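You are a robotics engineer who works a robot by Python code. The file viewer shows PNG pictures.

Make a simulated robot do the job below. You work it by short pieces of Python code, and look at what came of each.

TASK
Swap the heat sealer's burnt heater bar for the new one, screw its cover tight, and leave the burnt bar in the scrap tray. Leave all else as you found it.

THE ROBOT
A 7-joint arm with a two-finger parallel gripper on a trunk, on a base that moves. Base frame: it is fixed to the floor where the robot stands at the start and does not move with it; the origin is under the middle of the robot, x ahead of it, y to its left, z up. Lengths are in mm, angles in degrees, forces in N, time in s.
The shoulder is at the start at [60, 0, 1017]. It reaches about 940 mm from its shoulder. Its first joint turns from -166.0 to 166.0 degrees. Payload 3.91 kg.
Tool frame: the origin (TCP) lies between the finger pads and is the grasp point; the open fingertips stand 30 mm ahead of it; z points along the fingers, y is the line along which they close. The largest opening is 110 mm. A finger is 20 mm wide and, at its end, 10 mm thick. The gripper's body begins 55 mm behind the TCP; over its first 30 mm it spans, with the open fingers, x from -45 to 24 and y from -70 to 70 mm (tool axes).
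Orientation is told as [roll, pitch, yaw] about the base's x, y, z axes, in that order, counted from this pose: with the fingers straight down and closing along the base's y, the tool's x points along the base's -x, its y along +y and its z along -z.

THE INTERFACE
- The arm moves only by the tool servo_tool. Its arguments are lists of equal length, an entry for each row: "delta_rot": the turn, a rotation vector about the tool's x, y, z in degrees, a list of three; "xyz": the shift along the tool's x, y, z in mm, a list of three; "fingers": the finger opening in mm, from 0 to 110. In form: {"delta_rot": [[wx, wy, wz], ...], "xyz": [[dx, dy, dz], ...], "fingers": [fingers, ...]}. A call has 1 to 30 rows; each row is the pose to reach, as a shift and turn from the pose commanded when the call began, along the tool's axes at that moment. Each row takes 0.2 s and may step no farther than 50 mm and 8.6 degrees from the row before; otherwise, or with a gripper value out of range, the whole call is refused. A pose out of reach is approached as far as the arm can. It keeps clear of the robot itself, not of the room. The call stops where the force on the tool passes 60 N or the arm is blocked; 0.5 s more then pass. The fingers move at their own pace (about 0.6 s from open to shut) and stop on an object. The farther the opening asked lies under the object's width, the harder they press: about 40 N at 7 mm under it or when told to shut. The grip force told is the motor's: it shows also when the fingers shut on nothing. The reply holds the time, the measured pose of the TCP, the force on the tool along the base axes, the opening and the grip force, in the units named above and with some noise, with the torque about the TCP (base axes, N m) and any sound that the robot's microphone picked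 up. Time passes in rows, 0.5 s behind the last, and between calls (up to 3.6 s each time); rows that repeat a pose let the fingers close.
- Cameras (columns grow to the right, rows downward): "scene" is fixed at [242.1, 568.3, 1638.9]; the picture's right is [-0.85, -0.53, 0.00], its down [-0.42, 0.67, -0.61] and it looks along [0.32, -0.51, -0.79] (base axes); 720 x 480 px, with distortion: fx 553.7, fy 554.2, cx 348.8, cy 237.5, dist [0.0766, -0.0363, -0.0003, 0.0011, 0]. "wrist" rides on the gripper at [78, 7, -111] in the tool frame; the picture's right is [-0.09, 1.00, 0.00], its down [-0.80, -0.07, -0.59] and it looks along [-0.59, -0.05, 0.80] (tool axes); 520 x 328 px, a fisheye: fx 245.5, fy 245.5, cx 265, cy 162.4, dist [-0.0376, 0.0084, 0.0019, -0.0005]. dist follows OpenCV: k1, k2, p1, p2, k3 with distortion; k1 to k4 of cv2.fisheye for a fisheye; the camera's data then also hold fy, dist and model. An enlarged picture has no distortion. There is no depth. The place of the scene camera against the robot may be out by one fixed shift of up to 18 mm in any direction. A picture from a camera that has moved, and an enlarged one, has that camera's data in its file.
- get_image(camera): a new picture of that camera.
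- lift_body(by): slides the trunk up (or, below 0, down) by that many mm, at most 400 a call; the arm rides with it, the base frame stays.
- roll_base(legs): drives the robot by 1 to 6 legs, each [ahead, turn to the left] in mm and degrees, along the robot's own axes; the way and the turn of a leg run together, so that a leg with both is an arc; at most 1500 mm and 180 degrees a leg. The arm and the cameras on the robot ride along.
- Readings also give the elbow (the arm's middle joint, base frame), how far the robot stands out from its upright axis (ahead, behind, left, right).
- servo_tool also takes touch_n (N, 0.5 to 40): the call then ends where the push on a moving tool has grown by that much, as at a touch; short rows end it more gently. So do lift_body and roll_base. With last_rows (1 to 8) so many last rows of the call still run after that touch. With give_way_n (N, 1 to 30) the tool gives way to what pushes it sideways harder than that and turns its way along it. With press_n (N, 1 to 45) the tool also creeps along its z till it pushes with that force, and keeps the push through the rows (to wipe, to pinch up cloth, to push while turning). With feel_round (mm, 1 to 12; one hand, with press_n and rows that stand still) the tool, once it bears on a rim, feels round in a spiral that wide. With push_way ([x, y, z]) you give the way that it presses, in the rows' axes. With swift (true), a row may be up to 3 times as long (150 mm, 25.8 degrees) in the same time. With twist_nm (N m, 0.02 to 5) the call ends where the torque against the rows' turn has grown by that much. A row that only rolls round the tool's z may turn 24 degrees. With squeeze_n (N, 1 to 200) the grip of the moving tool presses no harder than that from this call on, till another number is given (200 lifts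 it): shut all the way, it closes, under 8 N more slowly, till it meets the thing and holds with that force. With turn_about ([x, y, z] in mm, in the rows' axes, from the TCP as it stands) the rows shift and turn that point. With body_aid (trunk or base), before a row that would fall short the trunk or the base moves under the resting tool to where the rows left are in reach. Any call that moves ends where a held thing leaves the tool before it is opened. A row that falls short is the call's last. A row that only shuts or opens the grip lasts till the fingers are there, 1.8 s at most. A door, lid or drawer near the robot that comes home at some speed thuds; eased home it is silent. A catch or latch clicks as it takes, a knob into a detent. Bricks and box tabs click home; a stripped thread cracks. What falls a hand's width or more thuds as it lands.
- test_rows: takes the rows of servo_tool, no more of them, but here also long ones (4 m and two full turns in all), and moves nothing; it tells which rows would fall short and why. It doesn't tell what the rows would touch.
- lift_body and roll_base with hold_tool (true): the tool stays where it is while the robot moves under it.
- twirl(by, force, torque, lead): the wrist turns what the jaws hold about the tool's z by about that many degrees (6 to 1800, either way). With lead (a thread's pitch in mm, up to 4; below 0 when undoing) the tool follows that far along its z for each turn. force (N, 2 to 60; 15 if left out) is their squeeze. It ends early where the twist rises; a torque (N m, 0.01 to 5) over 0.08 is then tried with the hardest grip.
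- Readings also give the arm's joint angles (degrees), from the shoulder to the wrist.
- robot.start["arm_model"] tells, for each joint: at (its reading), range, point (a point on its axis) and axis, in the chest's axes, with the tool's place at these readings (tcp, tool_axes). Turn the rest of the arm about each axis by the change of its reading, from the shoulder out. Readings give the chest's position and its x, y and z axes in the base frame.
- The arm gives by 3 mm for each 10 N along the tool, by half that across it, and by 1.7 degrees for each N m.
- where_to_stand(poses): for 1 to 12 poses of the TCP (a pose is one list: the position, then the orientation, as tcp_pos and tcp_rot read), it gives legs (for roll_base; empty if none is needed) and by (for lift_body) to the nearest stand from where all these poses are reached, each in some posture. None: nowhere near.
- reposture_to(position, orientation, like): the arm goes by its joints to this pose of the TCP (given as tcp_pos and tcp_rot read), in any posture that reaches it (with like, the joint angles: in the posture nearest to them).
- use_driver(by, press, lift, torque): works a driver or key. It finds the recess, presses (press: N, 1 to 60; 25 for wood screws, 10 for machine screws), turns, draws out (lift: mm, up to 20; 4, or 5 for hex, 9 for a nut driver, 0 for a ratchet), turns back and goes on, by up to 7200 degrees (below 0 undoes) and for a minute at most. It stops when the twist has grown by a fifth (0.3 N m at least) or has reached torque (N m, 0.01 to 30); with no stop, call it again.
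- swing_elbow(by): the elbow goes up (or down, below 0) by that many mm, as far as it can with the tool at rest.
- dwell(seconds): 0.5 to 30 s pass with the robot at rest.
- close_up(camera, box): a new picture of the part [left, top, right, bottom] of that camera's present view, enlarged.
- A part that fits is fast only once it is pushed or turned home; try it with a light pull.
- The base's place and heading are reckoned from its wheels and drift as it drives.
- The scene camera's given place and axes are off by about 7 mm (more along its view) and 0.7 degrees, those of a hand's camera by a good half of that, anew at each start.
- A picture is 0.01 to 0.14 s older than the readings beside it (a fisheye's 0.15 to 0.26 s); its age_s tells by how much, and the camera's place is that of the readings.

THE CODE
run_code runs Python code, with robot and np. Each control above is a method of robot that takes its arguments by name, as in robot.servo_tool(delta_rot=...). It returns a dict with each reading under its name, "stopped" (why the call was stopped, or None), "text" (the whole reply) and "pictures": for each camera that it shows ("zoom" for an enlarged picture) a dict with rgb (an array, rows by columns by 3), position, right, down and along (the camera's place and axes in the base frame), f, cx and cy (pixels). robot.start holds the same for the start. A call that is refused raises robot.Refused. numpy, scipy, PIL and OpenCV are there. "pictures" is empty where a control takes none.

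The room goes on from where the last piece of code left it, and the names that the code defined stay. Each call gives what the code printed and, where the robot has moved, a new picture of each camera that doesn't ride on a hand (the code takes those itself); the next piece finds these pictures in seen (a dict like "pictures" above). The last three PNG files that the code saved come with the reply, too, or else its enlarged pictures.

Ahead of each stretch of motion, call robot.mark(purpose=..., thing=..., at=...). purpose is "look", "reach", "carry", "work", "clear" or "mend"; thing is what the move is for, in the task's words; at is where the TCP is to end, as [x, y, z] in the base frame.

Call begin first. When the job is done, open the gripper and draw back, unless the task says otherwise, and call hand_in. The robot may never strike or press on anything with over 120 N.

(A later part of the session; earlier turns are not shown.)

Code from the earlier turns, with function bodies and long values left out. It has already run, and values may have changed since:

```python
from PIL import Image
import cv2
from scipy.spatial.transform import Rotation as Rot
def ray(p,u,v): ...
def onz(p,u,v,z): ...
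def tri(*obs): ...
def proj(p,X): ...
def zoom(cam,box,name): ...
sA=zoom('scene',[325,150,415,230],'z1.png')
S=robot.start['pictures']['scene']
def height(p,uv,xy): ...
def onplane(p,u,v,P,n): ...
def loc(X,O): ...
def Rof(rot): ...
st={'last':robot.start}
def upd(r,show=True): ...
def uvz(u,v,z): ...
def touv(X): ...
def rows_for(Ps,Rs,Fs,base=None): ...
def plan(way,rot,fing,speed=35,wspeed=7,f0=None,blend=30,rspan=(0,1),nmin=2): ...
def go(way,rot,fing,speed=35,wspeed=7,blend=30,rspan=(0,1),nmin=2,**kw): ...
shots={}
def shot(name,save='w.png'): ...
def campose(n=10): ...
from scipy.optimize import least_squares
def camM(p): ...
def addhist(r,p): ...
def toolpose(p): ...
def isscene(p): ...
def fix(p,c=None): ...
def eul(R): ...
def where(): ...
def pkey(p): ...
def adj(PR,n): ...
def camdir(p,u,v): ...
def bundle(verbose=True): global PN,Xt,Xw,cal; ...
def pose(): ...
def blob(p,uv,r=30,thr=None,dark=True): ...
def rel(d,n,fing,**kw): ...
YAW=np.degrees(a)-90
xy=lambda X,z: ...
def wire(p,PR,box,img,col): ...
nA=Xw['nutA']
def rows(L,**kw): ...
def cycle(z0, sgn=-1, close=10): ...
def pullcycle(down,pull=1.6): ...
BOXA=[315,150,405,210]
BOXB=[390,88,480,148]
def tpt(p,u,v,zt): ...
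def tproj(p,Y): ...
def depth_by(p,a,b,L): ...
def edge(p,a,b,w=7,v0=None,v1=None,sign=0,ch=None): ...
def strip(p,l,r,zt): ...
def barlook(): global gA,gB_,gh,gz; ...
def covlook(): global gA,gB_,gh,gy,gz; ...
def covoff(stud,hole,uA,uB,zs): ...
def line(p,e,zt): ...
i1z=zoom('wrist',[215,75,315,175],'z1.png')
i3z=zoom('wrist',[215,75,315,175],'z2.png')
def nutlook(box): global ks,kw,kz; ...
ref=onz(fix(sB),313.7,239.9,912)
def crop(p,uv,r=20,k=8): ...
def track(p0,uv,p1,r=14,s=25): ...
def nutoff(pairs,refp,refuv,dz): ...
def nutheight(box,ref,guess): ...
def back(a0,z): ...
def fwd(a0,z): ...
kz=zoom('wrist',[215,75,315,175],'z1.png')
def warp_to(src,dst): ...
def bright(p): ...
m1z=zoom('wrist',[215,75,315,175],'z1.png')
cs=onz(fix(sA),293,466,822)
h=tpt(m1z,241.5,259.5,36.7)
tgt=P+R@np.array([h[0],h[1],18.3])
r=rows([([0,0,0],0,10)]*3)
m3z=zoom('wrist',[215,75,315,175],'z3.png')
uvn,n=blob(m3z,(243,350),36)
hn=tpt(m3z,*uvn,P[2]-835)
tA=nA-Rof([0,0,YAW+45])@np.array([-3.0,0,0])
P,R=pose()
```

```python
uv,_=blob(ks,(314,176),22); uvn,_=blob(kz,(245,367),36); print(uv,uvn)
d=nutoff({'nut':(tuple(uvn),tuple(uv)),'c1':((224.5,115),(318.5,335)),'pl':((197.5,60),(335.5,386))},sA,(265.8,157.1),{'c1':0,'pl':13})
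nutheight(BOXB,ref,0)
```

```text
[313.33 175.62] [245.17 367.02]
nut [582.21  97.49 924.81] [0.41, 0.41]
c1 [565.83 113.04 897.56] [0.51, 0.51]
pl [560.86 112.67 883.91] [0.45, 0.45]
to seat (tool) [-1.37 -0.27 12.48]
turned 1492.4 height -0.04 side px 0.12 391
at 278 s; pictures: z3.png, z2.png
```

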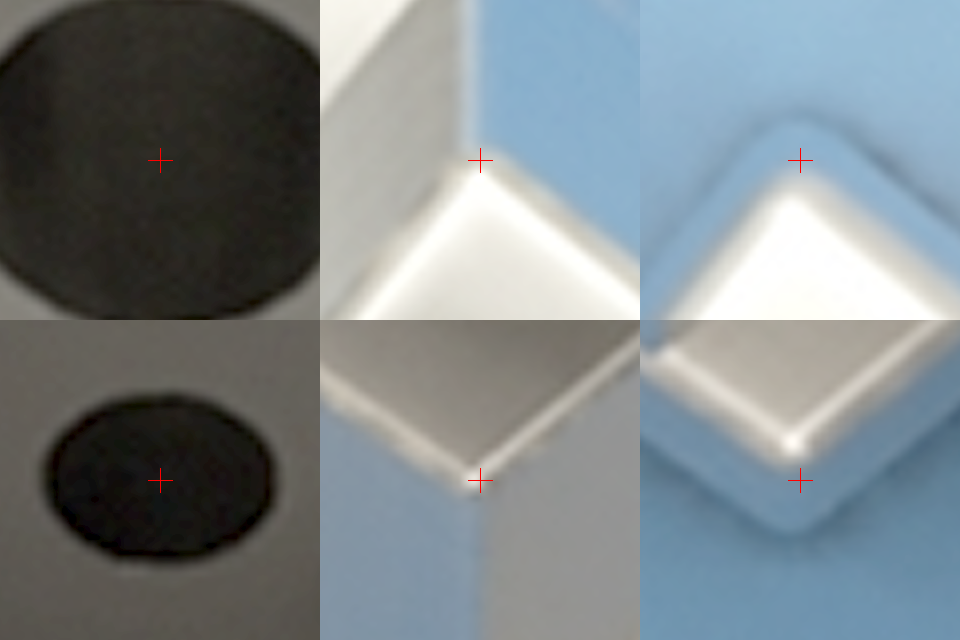

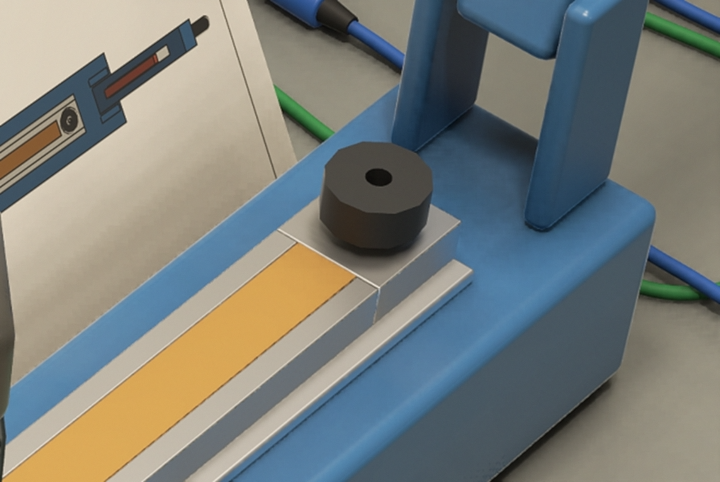

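```python
P,R=pose()
refA_=onz(fix(sA),265.8,157.1,912.1)
c1w=onz(fix(ks),317.5,335,897); plw=onz(fix(ks),334.5,382,884)
for dz in (-1,0,1):
    s1=tpt(kz,224.5,116.5,43.7+dz)+R.T@(refA_-c1w); s2=tpt(kz,196.5,64,56.7+dz)+R.T@(refA_-plw); print('stud in tool',dz,s1,s2)
for zn in (16.5,17.5,18.5,19.5): print('nut',zn,tpt(kz,*uvn,zn),'scene offset',(R.T@(refA_-onz(fix(ks),*uv,P[2]-zn)))[:2])
def holefit(p,c,zt):
    g=cv2.GaussianBlur(p['rgb'].astype(np.float32).mean(2),(0,0),1.0); pts=[]
    from scipy.ndimage import map_coordinates
    rr=np.arange(14,34,.25)
    for a in np.radians(np.arange(0,360,4)):
        v=map_coordinates(g,[c[1]+rr*np.sin(a),c[0]+rr*np.cos(a)],order=3); q=rr[np.argmax(np.gradient(v))]
        pts.append(tpt(p,c[0]+q*np.cos(a),c[1]+q*np.sin(a),zt)[:2])
    pts=np.array(pts); s=least_squares(lambda x:np.linalg.norm(pts-x[:2],axis=1)-x[2],[*pts.mean(0),3],loss='soft_l1',f_scale=.03); return np.round(s.x,3).tolist()
print('B in hand',holefit(i3z,(243.5,348),17.8),'B table',holefit(i1z,(244,269.5),37),'A table',holefit(m1z,(241.5,259.5),36.7),'A hand',holefit(m3z,(245,367),19),holefit(kz,(245,367),19))
```

```text
stud in tool -1 [-2.64 -1.04 27.57] [-2.23 -1.03 27.57]
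stud in tool 0 [-3.01 -1.1  28.57] [-2.55 -1.11 28.57]
stud in tool 1 [-3.38 -1.16 29.57] [-2.88 -1.19 29.57]
nut 16.5 [-1.77  0.   16.5 ] scene offset [-1.05 -0.66]
nut 17.5 [-2.39 -0.06 17.5 ] scene offset [-0.1  -0.61]
nut 18.5 [-3.02 -0.13 18.5 ] scene offset [ 0.85 -0.55]
nut 19.5 [-3.64 -0.19 19.5 ] scene offset [ 1.79 -0.5 ]
B in hand [0.275, -0.097, 3.274] B table [1.276, -0.033, 3.221] A table [2.992, -0.232, 3.191] A hand [-3.388, -0.168, 3.282] [-3.389, -0.171, 3.282]
at 278 s; pictures: none, as the robot has not moved
```

```python
r=rows([([-.3,-.6,z],0,10) for z in (1,2,3,4,5,6,7,8,9,10,10.7)],touch_n=6); P,R=where()
turned=0; h=nutheight(BOXA,refA_,4.5)
kz=zoom('wrist',[215,75,315,175],'z1.png')
```

```text
t 280.8 pos [589.3, 0.3, 934.7] rot [0.0, 0.1, -54.6] F [0.0, 0.5, 0.2] T [-0.02, -0.02, 0.01] open 24.1 grip 39.9 stop stopped in row 11: the force on the tool changed by as much as was asked; the commanded pose now lies on the row's line, as far along as the tool got {}
tcp [589.04   1.12 935.36] uv [580.78  98.29 935.36] rot [  0.07   0.08 -54.67]
turned 0 height 3.73 side px 0.04 520
at 281 s; pictures: scene, z2.png, z1.png
```

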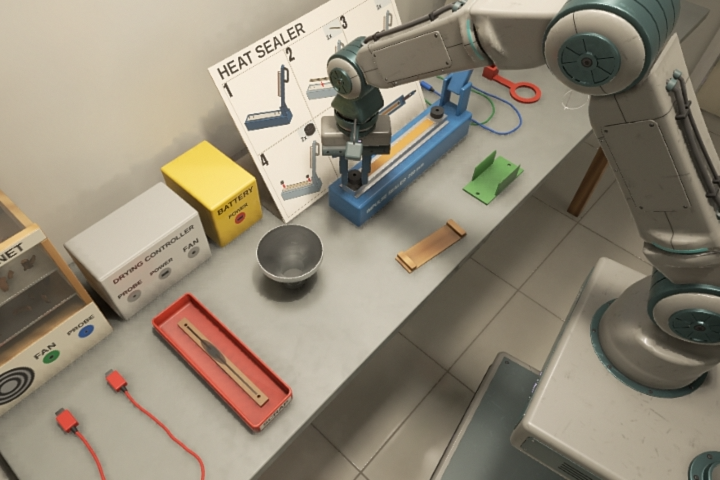

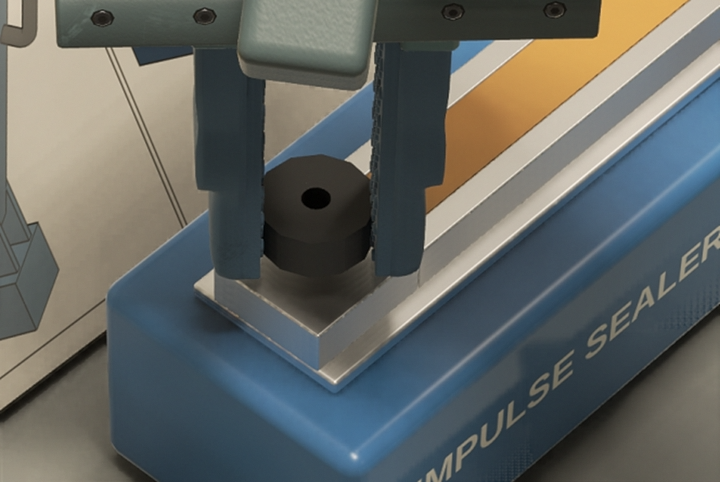

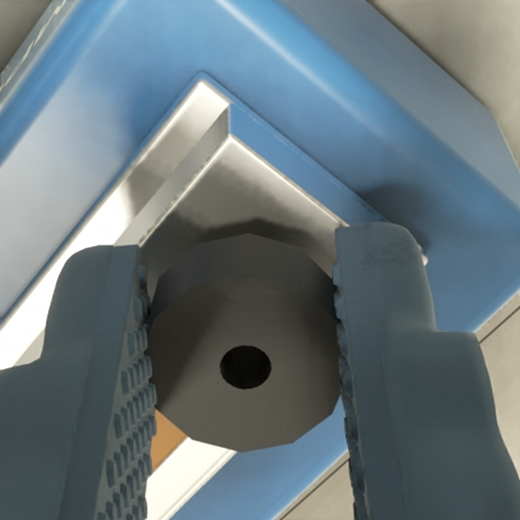

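```python
robot.mark(purpose='work',thing='front thumb nut of the cover',at=list(xy(nA,930.5)))
c=np.array([-3.0,0,0]); Rz=lambda a:Rot.from_euler('z',a,degrees=True).as_matrix()
A180=(19,42,65,88,111,134,157,180)
L=[([0,0,1.2],0,10)]+[(c-Rz(a)@c+[0,0,1.2+a/360],a,10) for a in (10,28,50,72,90,90)]
e=np.array(L[-1][0]); cz=c+[0,0,1.45]
def rowsTA(L,**kw): return rows(L,**kw)
try:
    r=rows([([0,0,1.2],0,10)]+[([0,0,1.2+a/360],a,10) for a in np.linspace(0,90,12)[1:]],turn_about=[-3.0,0,0]); turned=90
except robot.Refused as ex: print(ex); raise
L=[([0,0,0],0,35),([-3,0,0],-8,35)]+[([-3,0,0],-a,35) for a in (30,52,74,96,118,140,162,180,180)]+[([-3,0,0],-180,10)]
r=rows(L); where()
kz=zoom('wrist',[215,75,315,175],'z1.png'); print(holefit(kz,blob(kz,(243,350),36)[0],18))
```

```text
t 283.8 pos [593.2, 0.3, 934.0] rot [0.1, 0.1, -144.7] F [0.2, -1.3, 2.8] T [0.06, 0.04, 0.0] open 24.1 grip 39.7 stop None {}
t 287.0 pos [590.1, -0.2, 932.3] rot [0.0, -0.2, 35.7] F [-0.6, 0.0, -0.3] T [-0.01, 0.02, 0.03] open 24.1 grip 40.1 stop None {}
tcp [590.43  -0.79 933.18] uv [582.46  96.64 933.18] rot [ 0.02 -0.23 35.7 ]
[-0.803, -0.195, 3.292]
at 287 s; pictures: scene, z1.png
```

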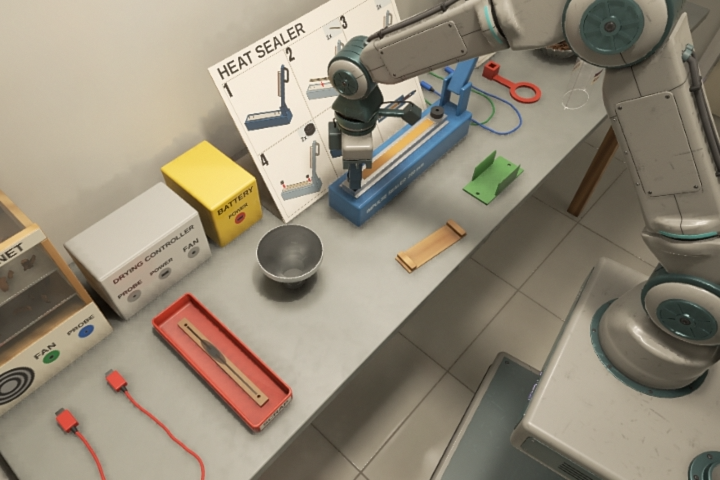

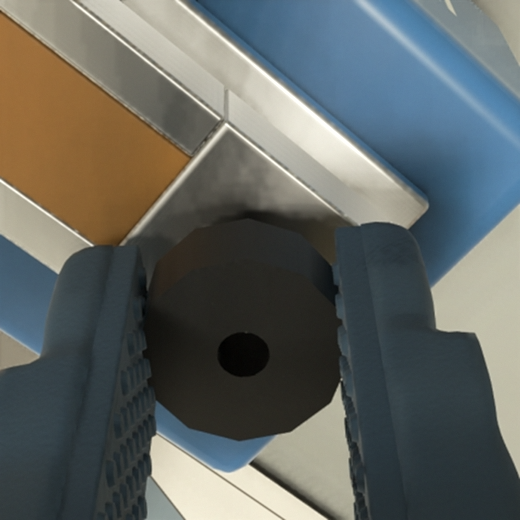

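```python
k0=kz; gaps=[]
def gap():
    global kz
    kz=zoom('wrist',[215,75,315,175],'z1.png'); hv=blob(kz,(243,352),36)[0]; cv,q=track(k0,(225,122),kz); print(turned,hv,cv,round(hv[1]-cv[1],1)); gaps.append(hv[1]-cv[1]); return hv
gap()
for i in range(7):
    L=[([0,0,a/360],a,10) for a in A180+(180,)]+[([0,0,.5],180,35)]+[([0,0,.5],180-a,35) for a in A180+(180,)]+[([0,0,.5],0,10)]
    r=rows(L); turned+=180; hv=gap()
    if r['stopped'] or np.linalg.norm(r['force'])>8 or abs(hv[1]-353)>14: break
    if i==2 and gaps[0]-gaps[-1]<1.5: break
where()
```

```text
90 [242.74 354.08] [224.99 122.  ] 232.1
t 291.8 pos [590.2, -2.1, 931.6] rot [0.1, -0.1, 35.6] F [-1.1, 1.2, 0.2] T [-0.08, 0.0, 0.04] open 24.1 grip 40.0 stop None {}
270 [242.96 357.01] [224.71 125.11] 231.9
t 296.6 pos [590.7, -1.5, 931.9] rot [0.2, 0.0, 35.8] F [-0.2, -0.2, 0.8] T [0.02, -0.06, 0.0] open 24.1 grip 39.6 stop None {}
450 [242.67 351.52] [224.84 122.78] 228.7
t 301.4 pos [590.0, -2.1, 931.8] rot [0.2, -0.2, 35.6] F [-0.2, 0.7, -0.1] T [-0.01, 0.01, 0.03] open 24.1 grip 39.7 stop None {}
630 [243.53 360.79] [225.34 133.59] 227.2
t 306.2 pos [589.7, -2.3, 931.1] rot [0.1, -0.2, 35.6] F [0.5, 0.1, -0.5] T [-0.05, 0.11, 0.01] open 24.1 grip 40.1 stop None {}
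810 [243.   358.68] [223.99 131.29] 227.4
t 311.0 pos [589.9, -2.1, 931.3] rot [0.0, -0.1, 35.8] F [2.3, -1.3, 0.1] T [-0.1, -0.06, 0.02] open 24.1 grip 40.1 stop None {}
990 [242.58 353.99] [224.96 128.73] 225.3
t 315.8 pos [590.9, -0.6, 929.7] rot [0.3, -0.1, 35.8] F [-0.6, 0.5, 0.6] T [-0.08, -0.17, -0.01] open 23.9 grip 39.9 stop None {}
1170 [242.63 356.76] [224.17 131.68] 225.1
t 320.7 pos [590.4, -0.8, 930.0] rot [0.2, -0.1, 35.7] F [0.7, -1.4, 0.8] T [0.04, 0.1, 0.03] open 23.9 grip 39.6 stop None {}
1350 [243.17 357.32] [224.67 135.36] 222.0
tcp [590.43  -1.26 930.09] uv [582.54  96.18 930.09] rot [ 0.17 -0.08 35.76]
at 321 s; pictures: scene, z1.png
```

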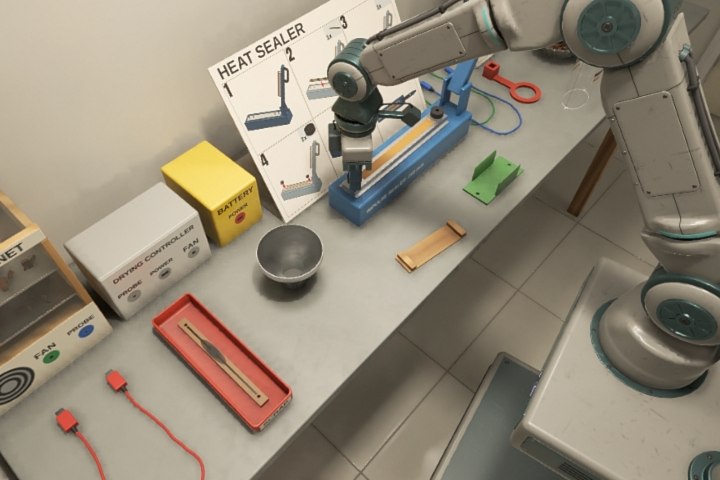

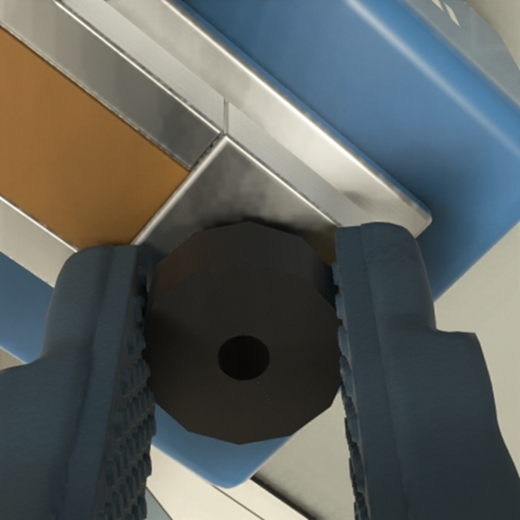

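```python
y0=st['last']['tcp_rot'][2]
angs=[12,28,44,60,74,86,94]+list(np.arange(98,176,3.5))
r=rows([([0,0,min(a,90)/360],a,10) for a in angs[:30]],twist_nm=0.55); print(r['text']); turned+=y0-r['tcp_rot'][2]
where(); kz=zoom('wrist',[215,75,315,175],'z1.png'); nutheight(BOXA,refA_,0)
now=zoom('scene',BOXA,'now.jpg'); o=warp_to(sA,now)
Image.fromarray(np.hstack([crop(bright(o),(315,225),70,5),crop(bright(now),(315,225),70,5)])).save('z3.png')
```

```text
t 326.8 pos [590.8, -0.2, 929.8] rot [0.1, 0.3, -93.4] F [-0.5, 0.5, 0.3] T [-0.07, -0.22, -0.17] open 23.9 grip 40.3 stop stopped in row 18: the torque grew by the amount asked; the commanded pose is now the measured one {}
time_s: 326.8
tcp_pos: [590.8, -0.2, 929.8]
tcp_rot: [0.1, 0.3, -93.4]
force: [-0.5, 0.5, 0.3]
wrist_torque: [-0.07, -0.22, -0.17]
opening: 23.9
grip_force: 40.3
joint angles: [-15.1, 33.2, -21.1, 96.6, 14.7, 52.8, 81.6]
elbow: [293.7, 50.4, 1317.5]
joints allow a turn about the tool's z of: [120.0, -310.0]
trunk travel left (down, up): [-462.0, 148.0]
robot x, y, heading: [-2.6, -0.4, -0.1]
stands out: [648.0, 250.0, 258.0, 258.0]
chest position: [1.6, -0.6, 1018.3]
chest axes: [[1.0, -0.0004, -0.0001], [0.0004, 1.0, -0.0002], [0.0001, 0.0002, 1.0]]
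stopped in row 18: the torque grew by the amount asked; the commanded pose is now the measured one
tcp [591.14  -0.57 929.27] uv [583.14  96.98 929.27] rot [  0.15   0.31 -93.4 ]
turned 1479.1 height -0.29 side px 0.6 533
at 327 s; pictures: scene, z1.png, z2.png, z3.png
```

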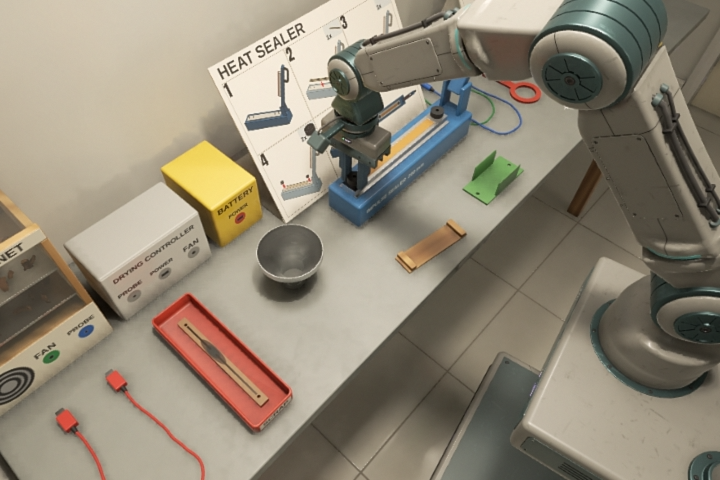

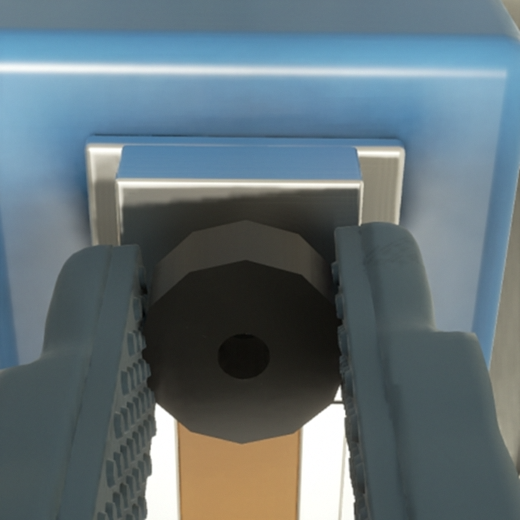

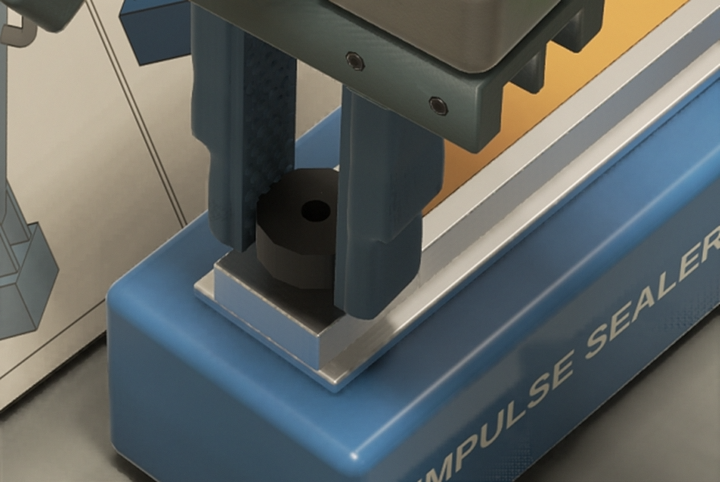

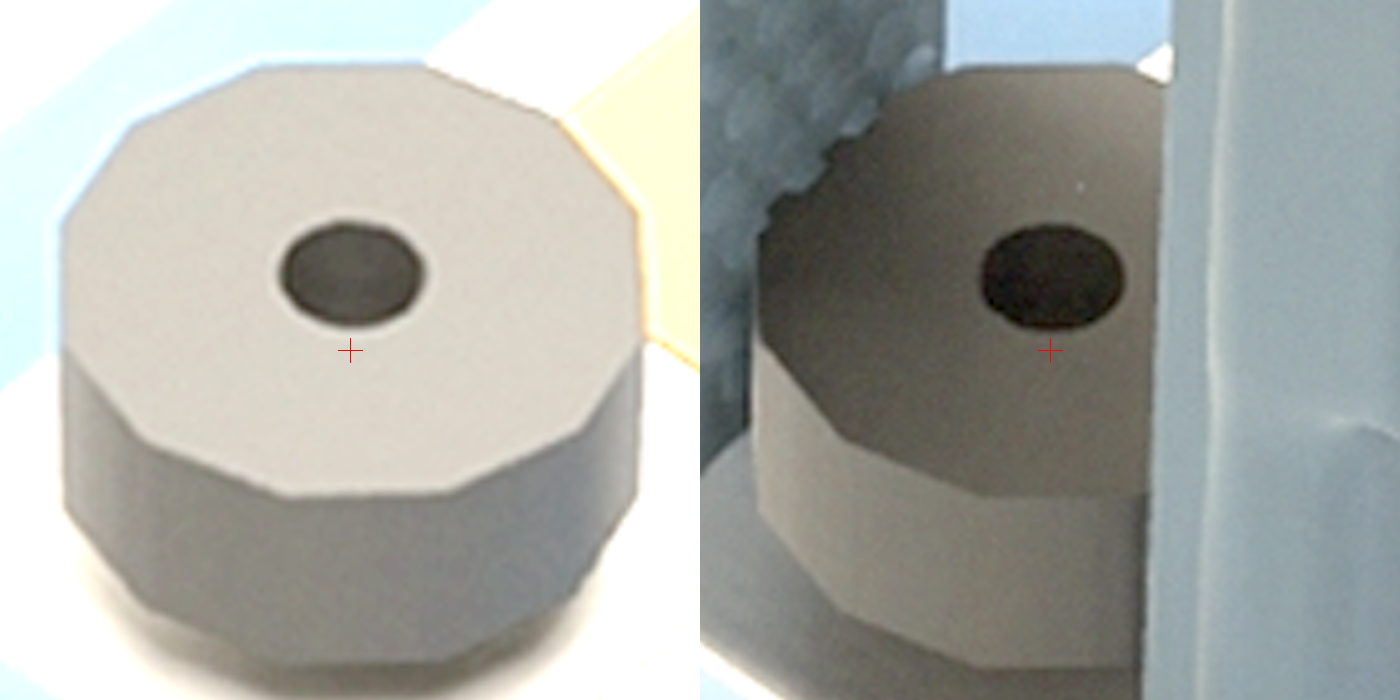

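```python
P,R=pose(); home=np.array([330,-220,1050.])
robot.mark(purpose='clear',thing='heat sealer',at=list(home))
r=rows([([0,0,0],0,50)])
go([xy(P,1010),home],[0,0,-60],80,speed=38,blend=35,rspan=(0.2,1))
where()
fin=robot.get_image(camera='scene')['pictures']['scene']
Image.fromarray(np.hstack([S['rgb'],fin['rgb']])).save('z1.png')
nutheight(BOXA,refA_,0); nutheight(BOXB,ref,0)
f1=zoom('scene',[320,80,500,230],'z2.png'); f2=zoom('scene',[140,215,350,440],'z3.png')
```

```text
t 327.4 pos [589.6, -1.0, 929.1] rot [0.1, 0.3, -92.9] F [-0.3, 0.7, 0.2] T [0.01, -0.02, -0.01] open 50.0 grip 0.0 stop None {}
t 330.9 pos [329.6, -219.0, 1048.4] rot [-0.1, -0.1, -60.0] F [-0.2, 0.5, 0.4] T [0.0, -0.02, 0.0] open 80.2 grip 0.1 stop None {}
tcp [ 329.67 -219.27 1048.98] uv [ 361.33 -161.87 1048.98] rot [ -0.09  -0.14 -59.94]
turned 1479.1 height -0.24 side px 0.07 526
turned 1479.1 height -0.03 side px 0.14 392
at 331 s; pictures: scene, z1.png, z2.png, z3.png
```

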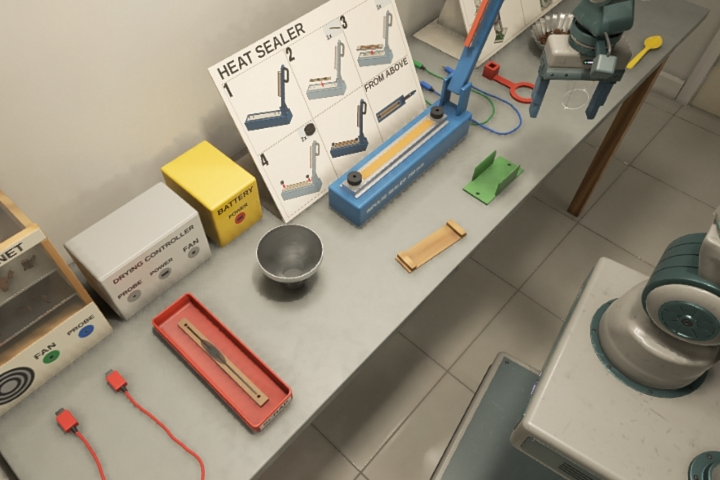

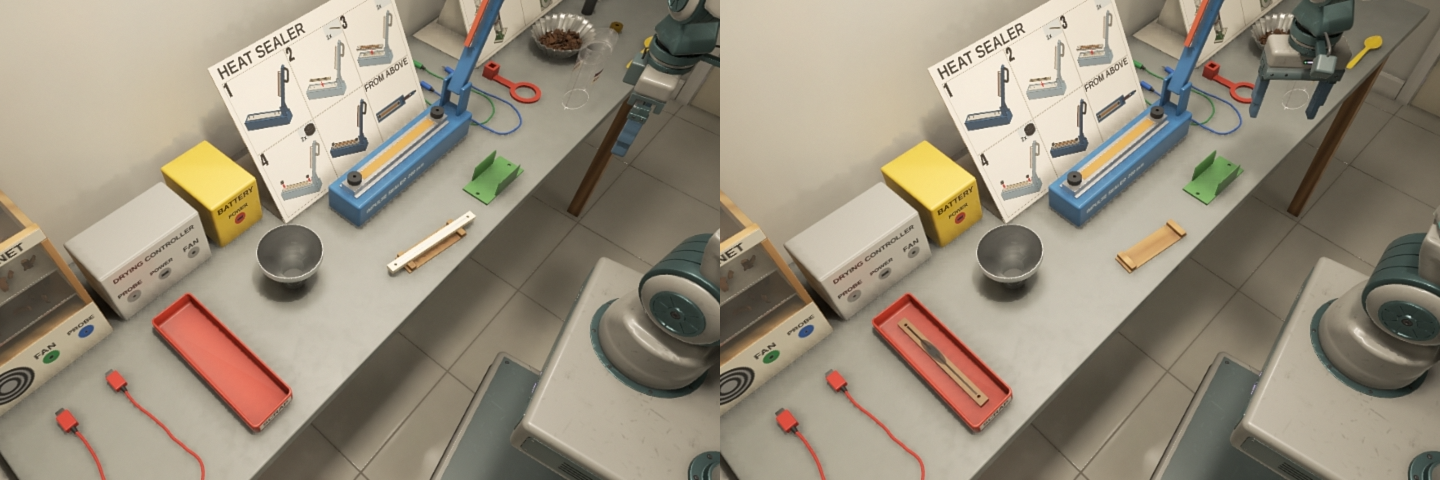

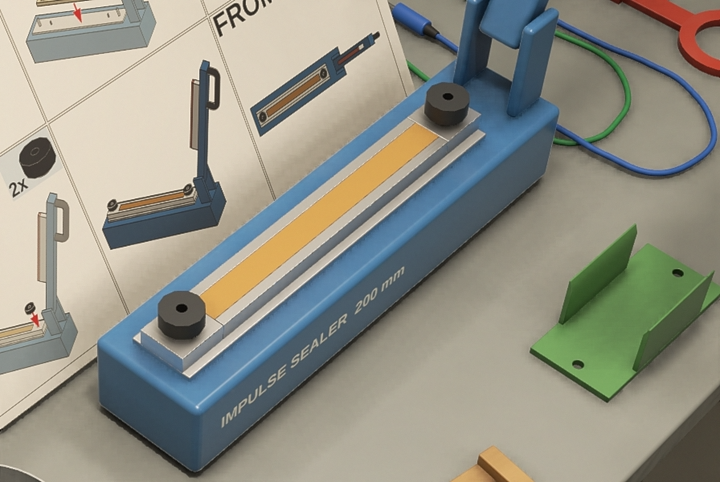

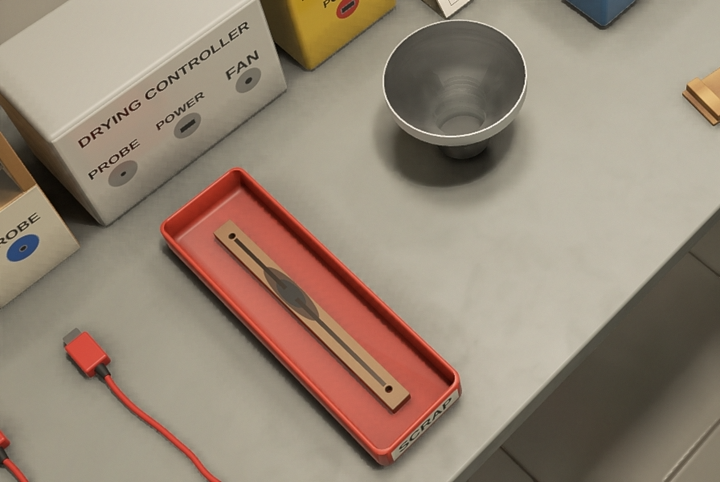

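Request:
hand_in()

```text
Handed in.
```

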